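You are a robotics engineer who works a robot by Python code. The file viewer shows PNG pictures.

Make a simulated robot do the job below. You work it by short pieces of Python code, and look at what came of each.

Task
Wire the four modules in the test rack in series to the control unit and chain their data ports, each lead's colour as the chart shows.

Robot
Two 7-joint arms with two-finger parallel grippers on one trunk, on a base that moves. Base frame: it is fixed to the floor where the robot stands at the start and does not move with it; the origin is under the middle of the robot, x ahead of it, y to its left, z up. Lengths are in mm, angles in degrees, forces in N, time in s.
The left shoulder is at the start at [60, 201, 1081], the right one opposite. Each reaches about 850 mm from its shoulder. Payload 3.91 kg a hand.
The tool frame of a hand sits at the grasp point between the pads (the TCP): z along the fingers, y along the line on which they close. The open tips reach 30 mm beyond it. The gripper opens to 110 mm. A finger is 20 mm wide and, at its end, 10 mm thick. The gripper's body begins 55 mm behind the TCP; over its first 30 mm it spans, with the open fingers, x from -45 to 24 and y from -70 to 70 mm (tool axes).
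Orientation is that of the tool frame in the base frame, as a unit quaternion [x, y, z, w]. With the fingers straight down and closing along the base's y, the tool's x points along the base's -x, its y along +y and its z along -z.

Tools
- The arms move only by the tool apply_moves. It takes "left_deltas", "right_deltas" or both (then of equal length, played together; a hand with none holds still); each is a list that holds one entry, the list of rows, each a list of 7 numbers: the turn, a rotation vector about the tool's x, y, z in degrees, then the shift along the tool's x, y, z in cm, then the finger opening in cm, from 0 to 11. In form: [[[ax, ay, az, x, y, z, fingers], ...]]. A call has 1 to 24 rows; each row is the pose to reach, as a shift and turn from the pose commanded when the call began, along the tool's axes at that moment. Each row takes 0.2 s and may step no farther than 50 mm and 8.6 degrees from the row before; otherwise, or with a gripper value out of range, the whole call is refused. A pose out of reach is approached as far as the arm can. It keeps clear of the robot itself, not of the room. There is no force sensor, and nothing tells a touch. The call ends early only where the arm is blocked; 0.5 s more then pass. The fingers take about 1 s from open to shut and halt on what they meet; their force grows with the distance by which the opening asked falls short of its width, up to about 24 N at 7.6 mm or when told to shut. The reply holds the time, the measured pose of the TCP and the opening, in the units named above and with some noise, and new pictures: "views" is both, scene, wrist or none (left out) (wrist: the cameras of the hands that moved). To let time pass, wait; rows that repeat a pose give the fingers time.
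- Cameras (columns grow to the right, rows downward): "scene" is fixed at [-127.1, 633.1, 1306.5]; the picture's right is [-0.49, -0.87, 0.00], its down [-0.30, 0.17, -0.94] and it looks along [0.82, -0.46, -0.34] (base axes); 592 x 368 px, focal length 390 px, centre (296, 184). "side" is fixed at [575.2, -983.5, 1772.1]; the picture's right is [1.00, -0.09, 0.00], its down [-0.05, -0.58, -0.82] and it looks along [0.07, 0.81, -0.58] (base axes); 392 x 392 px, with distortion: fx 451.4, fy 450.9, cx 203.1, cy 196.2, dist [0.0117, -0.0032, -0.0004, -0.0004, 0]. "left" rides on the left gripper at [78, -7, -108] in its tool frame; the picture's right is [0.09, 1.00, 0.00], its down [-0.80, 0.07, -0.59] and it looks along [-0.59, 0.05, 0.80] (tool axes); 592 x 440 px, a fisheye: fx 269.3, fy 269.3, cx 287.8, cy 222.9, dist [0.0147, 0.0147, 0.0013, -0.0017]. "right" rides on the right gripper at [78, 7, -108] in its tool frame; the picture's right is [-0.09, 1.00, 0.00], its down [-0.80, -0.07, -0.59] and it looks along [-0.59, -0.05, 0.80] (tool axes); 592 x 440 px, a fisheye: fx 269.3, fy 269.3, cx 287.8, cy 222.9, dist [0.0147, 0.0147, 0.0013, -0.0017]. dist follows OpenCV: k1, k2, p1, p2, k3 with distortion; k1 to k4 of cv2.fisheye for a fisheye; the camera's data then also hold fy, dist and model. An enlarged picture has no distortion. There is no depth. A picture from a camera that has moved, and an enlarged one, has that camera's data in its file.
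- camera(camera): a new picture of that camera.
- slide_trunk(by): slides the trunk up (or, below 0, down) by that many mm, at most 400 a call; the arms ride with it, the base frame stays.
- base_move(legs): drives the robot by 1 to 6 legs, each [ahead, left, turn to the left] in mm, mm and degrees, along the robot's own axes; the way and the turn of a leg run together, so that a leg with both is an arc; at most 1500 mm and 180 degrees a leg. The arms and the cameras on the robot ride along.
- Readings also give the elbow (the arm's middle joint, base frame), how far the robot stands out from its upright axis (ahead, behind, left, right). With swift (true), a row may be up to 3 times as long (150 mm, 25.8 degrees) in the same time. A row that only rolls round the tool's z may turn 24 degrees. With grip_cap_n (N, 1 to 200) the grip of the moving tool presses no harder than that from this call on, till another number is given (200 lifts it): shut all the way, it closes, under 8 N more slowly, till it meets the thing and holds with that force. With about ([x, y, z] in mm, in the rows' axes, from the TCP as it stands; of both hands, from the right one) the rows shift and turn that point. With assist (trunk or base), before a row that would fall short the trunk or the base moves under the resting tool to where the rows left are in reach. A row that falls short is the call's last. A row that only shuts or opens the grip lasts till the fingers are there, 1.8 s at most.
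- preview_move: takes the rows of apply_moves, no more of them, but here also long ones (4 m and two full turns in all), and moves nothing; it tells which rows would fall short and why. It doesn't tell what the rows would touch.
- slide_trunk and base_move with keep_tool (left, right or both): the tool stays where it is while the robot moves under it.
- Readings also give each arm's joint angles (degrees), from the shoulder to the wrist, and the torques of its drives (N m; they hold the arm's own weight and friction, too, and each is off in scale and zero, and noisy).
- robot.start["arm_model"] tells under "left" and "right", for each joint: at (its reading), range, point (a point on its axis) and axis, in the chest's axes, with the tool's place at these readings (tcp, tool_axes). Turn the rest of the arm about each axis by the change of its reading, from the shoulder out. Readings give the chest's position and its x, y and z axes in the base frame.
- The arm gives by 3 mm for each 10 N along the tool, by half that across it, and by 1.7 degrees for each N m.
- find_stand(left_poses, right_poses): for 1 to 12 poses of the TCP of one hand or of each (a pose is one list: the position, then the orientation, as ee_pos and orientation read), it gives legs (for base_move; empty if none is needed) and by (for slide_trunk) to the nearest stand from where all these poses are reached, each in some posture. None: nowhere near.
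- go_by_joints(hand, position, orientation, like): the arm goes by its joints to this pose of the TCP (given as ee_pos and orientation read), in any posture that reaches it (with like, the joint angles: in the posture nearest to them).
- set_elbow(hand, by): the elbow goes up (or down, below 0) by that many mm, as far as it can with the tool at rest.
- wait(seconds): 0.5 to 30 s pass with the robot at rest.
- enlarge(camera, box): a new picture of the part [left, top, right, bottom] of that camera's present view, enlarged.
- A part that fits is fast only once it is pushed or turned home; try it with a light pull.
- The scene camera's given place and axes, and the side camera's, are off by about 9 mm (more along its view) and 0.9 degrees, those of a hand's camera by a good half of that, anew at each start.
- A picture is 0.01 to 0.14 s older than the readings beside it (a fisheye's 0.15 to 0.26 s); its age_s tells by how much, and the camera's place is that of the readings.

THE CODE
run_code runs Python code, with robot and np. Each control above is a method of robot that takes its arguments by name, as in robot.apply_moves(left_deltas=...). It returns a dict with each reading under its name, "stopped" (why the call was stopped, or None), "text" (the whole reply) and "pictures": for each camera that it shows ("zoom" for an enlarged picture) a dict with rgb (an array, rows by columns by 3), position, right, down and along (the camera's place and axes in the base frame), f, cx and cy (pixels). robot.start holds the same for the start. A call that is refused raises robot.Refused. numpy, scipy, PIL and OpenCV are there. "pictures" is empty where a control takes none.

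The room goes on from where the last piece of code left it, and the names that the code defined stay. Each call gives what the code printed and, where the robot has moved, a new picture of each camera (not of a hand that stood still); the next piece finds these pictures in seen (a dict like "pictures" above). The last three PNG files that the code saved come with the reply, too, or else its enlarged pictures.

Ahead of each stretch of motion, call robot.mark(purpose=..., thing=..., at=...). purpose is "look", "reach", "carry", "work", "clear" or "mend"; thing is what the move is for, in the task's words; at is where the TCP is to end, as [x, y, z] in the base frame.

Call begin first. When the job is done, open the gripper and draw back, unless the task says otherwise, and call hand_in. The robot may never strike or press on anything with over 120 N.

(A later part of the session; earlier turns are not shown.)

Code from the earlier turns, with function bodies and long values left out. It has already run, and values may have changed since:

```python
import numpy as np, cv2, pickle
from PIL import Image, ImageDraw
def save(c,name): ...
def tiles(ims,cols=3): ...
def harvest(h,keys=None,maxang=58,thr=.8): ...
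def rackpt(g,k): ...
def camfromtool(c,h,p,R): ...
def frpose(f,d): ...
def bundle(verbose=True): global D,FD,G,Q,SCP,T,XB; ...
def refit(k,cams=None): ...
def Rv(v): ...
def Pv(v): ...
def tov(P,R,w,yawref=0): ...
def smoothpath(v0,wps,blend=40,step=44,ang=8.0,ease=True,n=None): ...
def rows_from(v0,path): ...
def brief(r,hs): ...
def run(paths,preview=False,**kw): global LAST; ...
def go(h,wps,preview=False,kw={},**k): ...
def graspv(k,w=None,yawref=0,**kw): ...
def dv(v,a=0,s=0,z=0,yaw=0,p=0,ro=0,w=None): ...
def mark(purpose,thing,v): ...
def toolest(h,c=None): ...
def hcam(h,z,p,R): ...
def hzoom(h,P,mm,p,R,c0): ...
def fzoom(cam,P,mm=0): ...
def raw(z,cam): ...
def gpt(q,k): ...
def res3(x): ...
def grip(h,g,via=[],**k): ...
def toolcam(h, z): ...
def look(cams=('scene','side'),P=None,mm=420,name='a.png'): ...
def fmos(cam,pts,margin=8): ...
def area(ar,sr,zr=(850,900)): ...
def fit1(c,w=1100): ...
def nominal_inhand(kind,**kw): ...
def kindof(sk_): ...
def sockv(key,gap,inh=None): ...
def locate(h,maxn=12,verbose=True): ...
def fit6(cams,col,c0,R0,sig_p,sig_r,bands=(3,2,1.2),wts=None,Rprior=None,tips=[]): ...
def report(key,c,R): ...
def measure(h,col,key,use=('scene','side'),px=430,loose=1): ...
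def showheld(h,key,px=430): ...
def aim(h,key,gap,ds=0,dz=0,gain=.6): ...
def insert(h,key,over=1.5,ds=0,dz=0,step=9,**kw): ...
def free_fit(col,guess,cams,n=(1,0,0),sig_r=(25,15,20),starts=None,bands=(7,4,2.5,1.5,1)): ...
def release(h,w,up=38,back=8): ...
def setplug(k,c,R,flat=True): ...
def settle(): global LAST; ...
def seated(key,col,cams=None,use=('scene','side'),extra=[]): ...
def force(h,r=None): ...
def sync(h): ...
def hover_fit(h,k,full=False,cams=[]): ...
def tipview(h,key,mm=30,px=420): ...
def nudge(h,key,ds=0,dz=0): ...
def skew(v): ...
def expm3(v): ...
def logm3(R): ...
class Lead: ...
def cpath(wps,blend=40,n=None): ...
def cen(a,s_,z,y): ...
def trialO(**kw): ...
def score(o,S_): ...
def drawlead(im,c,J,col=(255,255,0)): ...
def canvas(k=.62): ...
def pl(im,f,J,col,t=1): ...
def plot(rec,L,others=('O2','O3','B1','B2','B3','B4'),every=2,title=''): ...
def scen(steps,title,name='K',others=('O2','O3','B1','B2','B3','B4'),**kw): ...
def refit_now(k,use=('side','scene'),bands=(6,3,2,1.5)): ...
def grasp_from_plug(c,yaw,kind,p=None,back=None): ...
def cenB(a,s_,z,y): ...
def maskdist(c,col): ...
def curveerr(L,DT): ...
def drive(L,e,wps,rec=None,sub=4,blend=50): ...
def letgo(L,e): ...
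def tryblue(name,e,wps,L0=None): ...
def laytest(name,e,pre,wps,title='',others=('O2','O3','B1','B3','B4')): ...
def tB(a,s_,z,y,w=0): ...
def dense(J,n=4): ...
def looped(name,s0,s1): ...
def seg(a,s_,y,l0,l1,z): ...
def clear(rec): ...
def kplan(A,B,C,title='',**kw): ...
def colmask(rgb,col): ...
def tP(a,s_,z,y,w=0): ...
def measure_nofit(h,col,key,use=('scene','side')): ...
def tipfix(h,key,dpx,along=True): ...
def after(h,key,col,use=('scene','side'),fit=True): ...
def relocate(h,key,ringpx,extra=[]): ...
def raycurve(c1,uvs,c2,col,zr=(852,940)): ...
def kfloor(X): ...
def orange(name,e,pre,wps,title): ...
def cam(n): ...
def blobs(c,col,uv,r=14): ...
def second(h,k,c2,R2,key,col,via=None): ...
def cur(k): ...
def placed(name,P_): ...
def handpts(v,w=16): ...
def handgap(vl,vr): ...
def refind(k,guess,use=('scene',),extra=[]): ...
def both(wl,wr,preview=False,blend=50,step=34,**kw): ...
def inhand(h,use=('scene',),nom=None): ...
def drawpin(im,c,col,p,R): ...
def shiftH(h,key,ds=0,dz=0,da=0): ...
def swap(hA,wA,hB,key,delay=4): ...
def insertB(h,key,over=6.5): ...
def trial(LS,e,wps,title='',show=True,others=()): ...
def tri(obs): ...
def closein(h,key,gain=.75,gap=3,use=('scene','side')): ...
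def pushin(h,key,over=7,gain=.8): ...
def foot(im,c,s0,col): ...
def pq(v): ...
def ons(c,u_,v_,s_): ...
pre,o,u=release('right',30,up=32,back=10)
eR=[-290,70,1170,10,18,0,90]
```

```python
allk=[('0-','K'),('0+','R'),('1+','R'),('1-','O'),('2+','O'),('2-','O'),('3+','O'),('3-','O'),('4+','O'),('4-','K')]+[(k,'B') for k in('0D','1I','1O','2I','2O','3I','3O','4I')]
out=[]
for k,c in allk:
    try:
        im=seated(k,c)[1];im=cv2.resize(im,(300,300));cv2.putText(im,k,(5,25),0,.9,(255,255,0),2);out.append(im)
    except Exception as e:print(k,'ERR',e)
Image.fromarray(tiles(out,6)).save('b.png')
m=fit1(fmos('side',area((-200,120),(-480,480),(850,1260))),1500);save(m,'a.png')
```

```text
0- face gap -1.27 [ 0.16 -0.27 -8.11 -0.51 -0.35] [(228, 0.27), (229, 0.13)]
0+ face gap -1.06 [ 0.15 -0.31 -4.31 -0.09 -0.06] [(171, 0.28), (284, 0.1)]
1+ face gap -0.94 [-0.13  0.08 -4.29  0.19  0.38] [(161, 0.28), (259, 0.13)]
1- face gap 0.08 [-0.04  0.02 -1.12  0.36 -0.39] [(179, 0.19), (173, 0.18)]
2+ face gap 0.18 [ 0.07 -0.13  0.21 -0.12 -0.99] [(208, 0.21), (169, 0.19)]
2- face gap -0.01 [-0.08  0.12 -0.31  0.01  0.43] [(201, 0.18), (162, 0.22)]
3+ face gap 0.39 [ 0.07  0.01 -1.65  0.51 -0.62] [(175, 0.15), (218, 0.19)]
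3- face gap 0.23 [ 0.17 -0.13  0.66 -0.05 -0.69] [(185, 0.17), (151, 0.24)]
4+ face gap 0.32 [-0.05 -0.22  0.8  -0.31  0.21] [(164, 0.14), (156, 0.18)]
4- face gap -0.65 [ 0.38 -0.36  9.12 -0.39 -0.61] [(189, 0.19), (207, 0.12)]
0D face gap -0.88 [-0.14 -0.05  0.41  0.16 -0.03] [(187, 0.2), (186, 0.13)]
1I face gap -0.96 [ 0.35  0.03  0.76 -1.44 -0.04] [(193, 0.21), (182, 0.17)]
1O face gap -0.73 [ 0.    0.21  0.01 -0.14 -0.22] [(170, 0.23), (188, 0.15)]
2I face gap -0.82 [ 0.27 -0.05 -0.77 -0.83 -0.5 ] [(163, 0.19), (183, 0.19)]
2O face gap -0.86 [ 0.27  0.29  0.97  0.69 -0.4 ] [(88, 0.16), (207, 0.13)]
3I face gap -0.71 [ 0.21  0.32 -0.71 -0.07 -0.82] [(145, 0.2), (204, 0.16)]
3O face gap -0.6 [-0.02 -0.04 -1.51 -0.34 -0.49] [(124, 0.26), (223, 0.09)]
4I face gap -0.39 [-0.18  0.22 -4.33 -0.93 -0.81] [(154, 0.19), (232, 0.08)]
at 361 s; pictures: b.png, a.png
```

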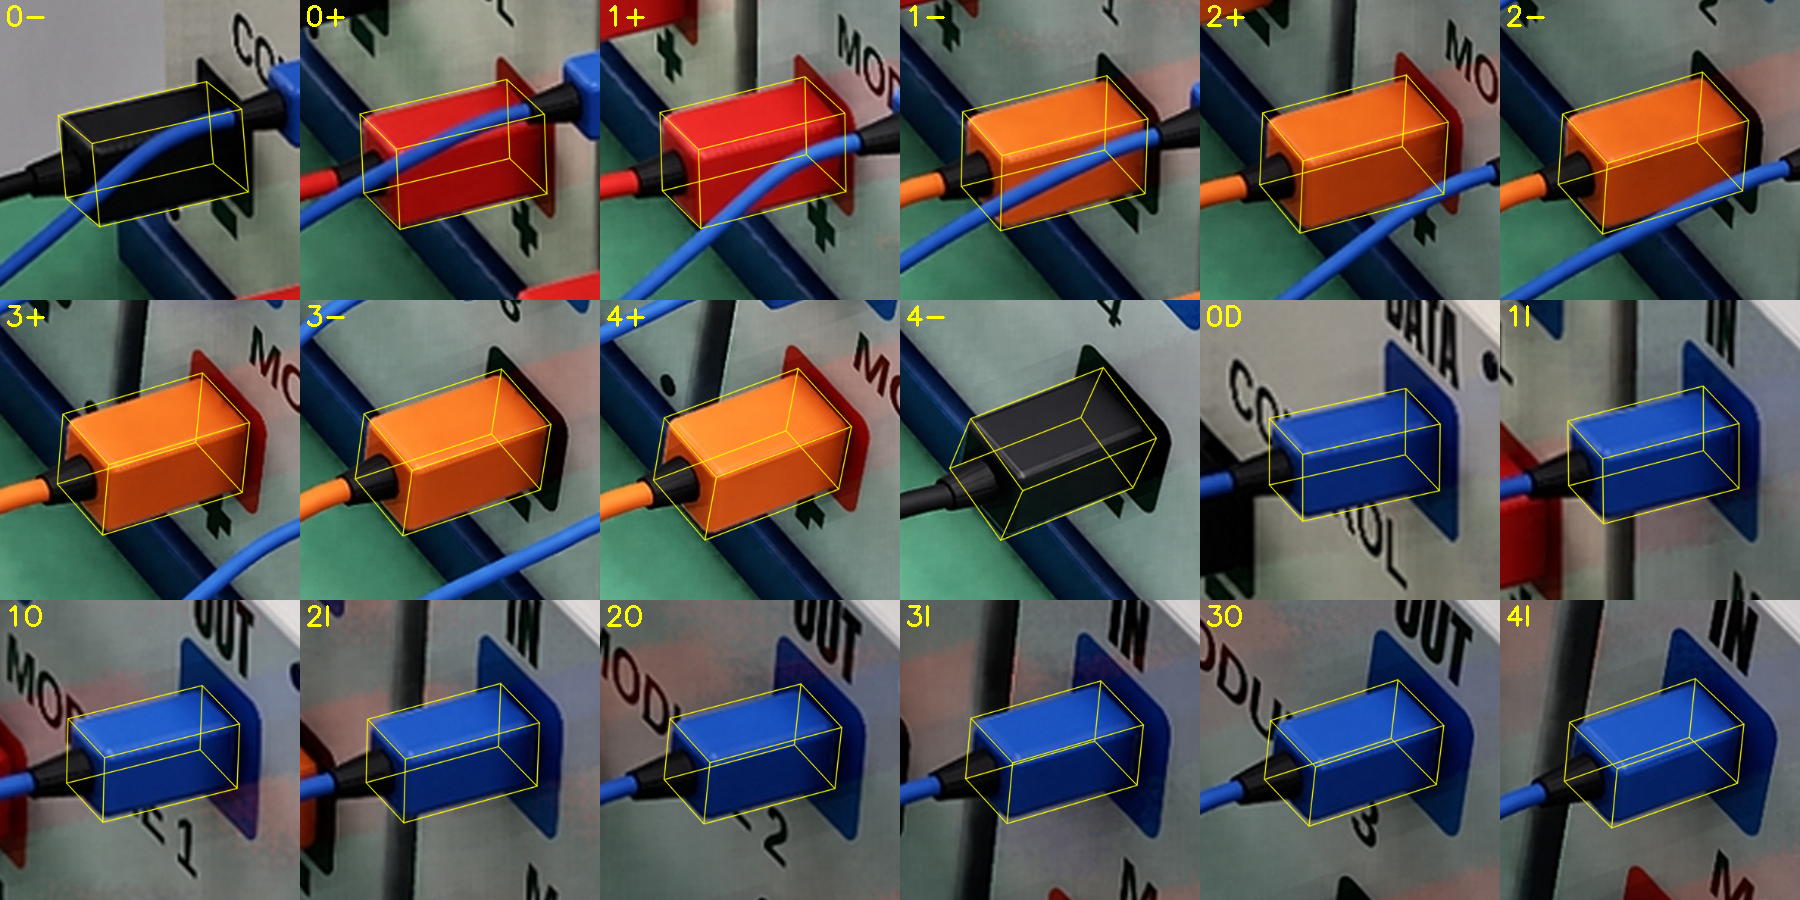

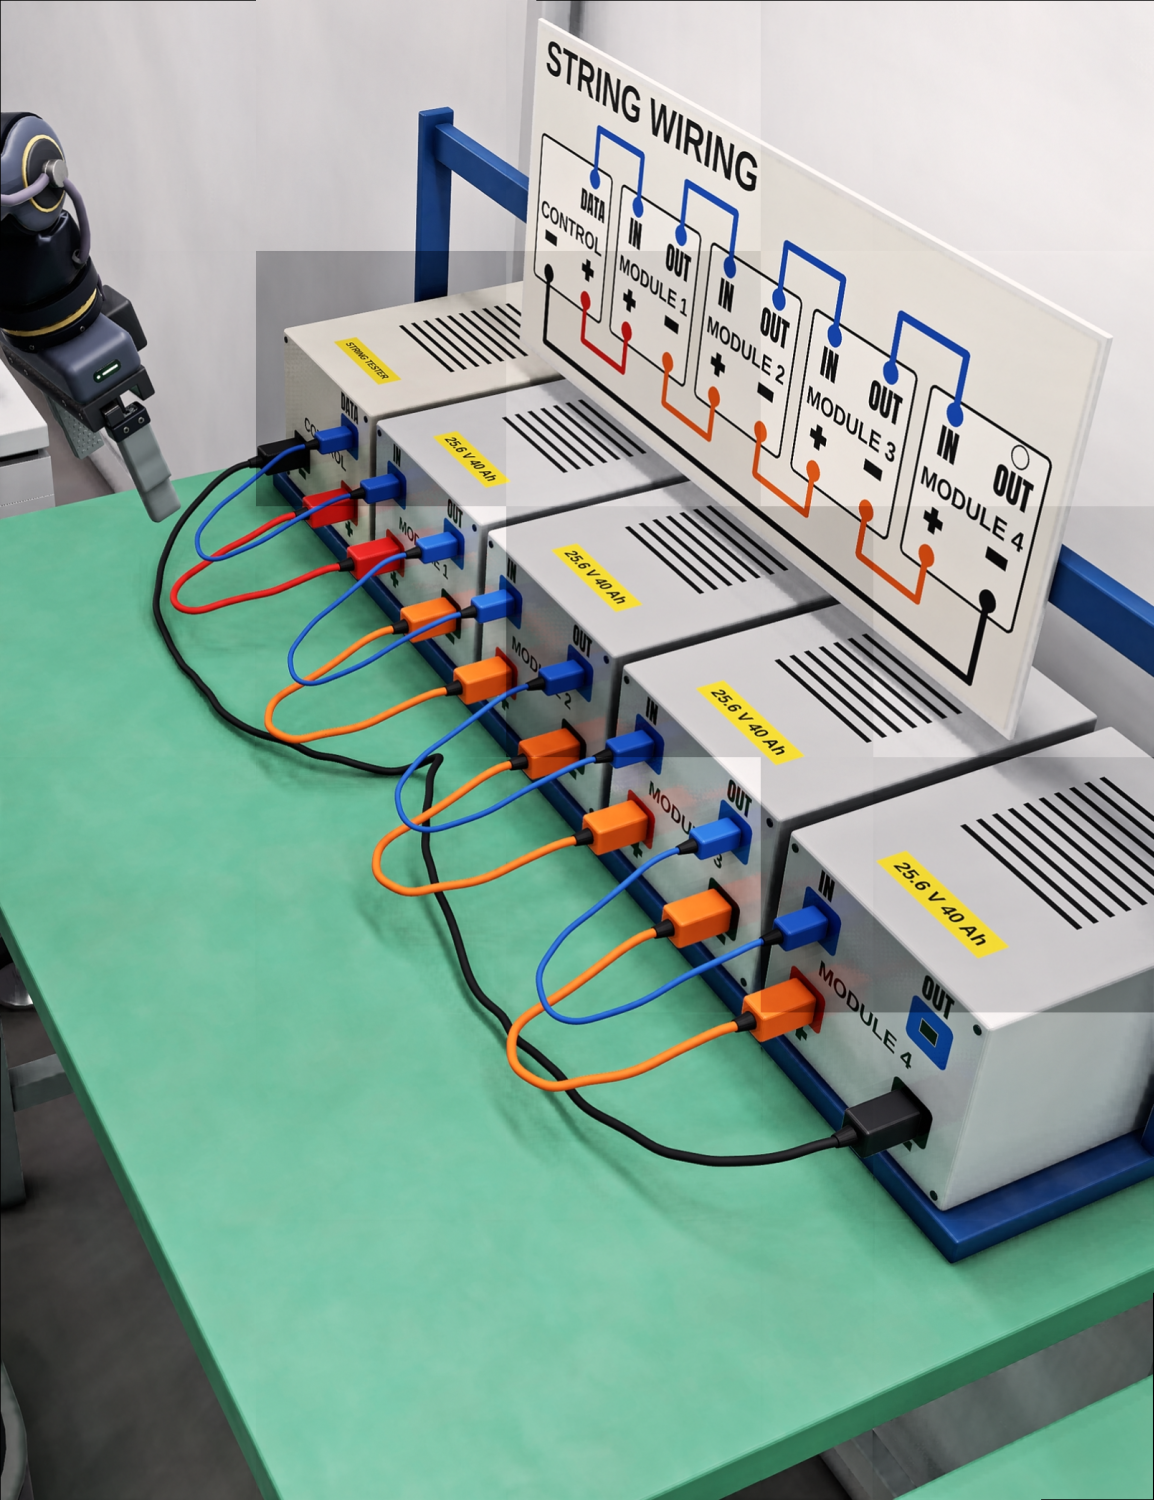

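Request:
hand_in()

```text
Handed in.
```

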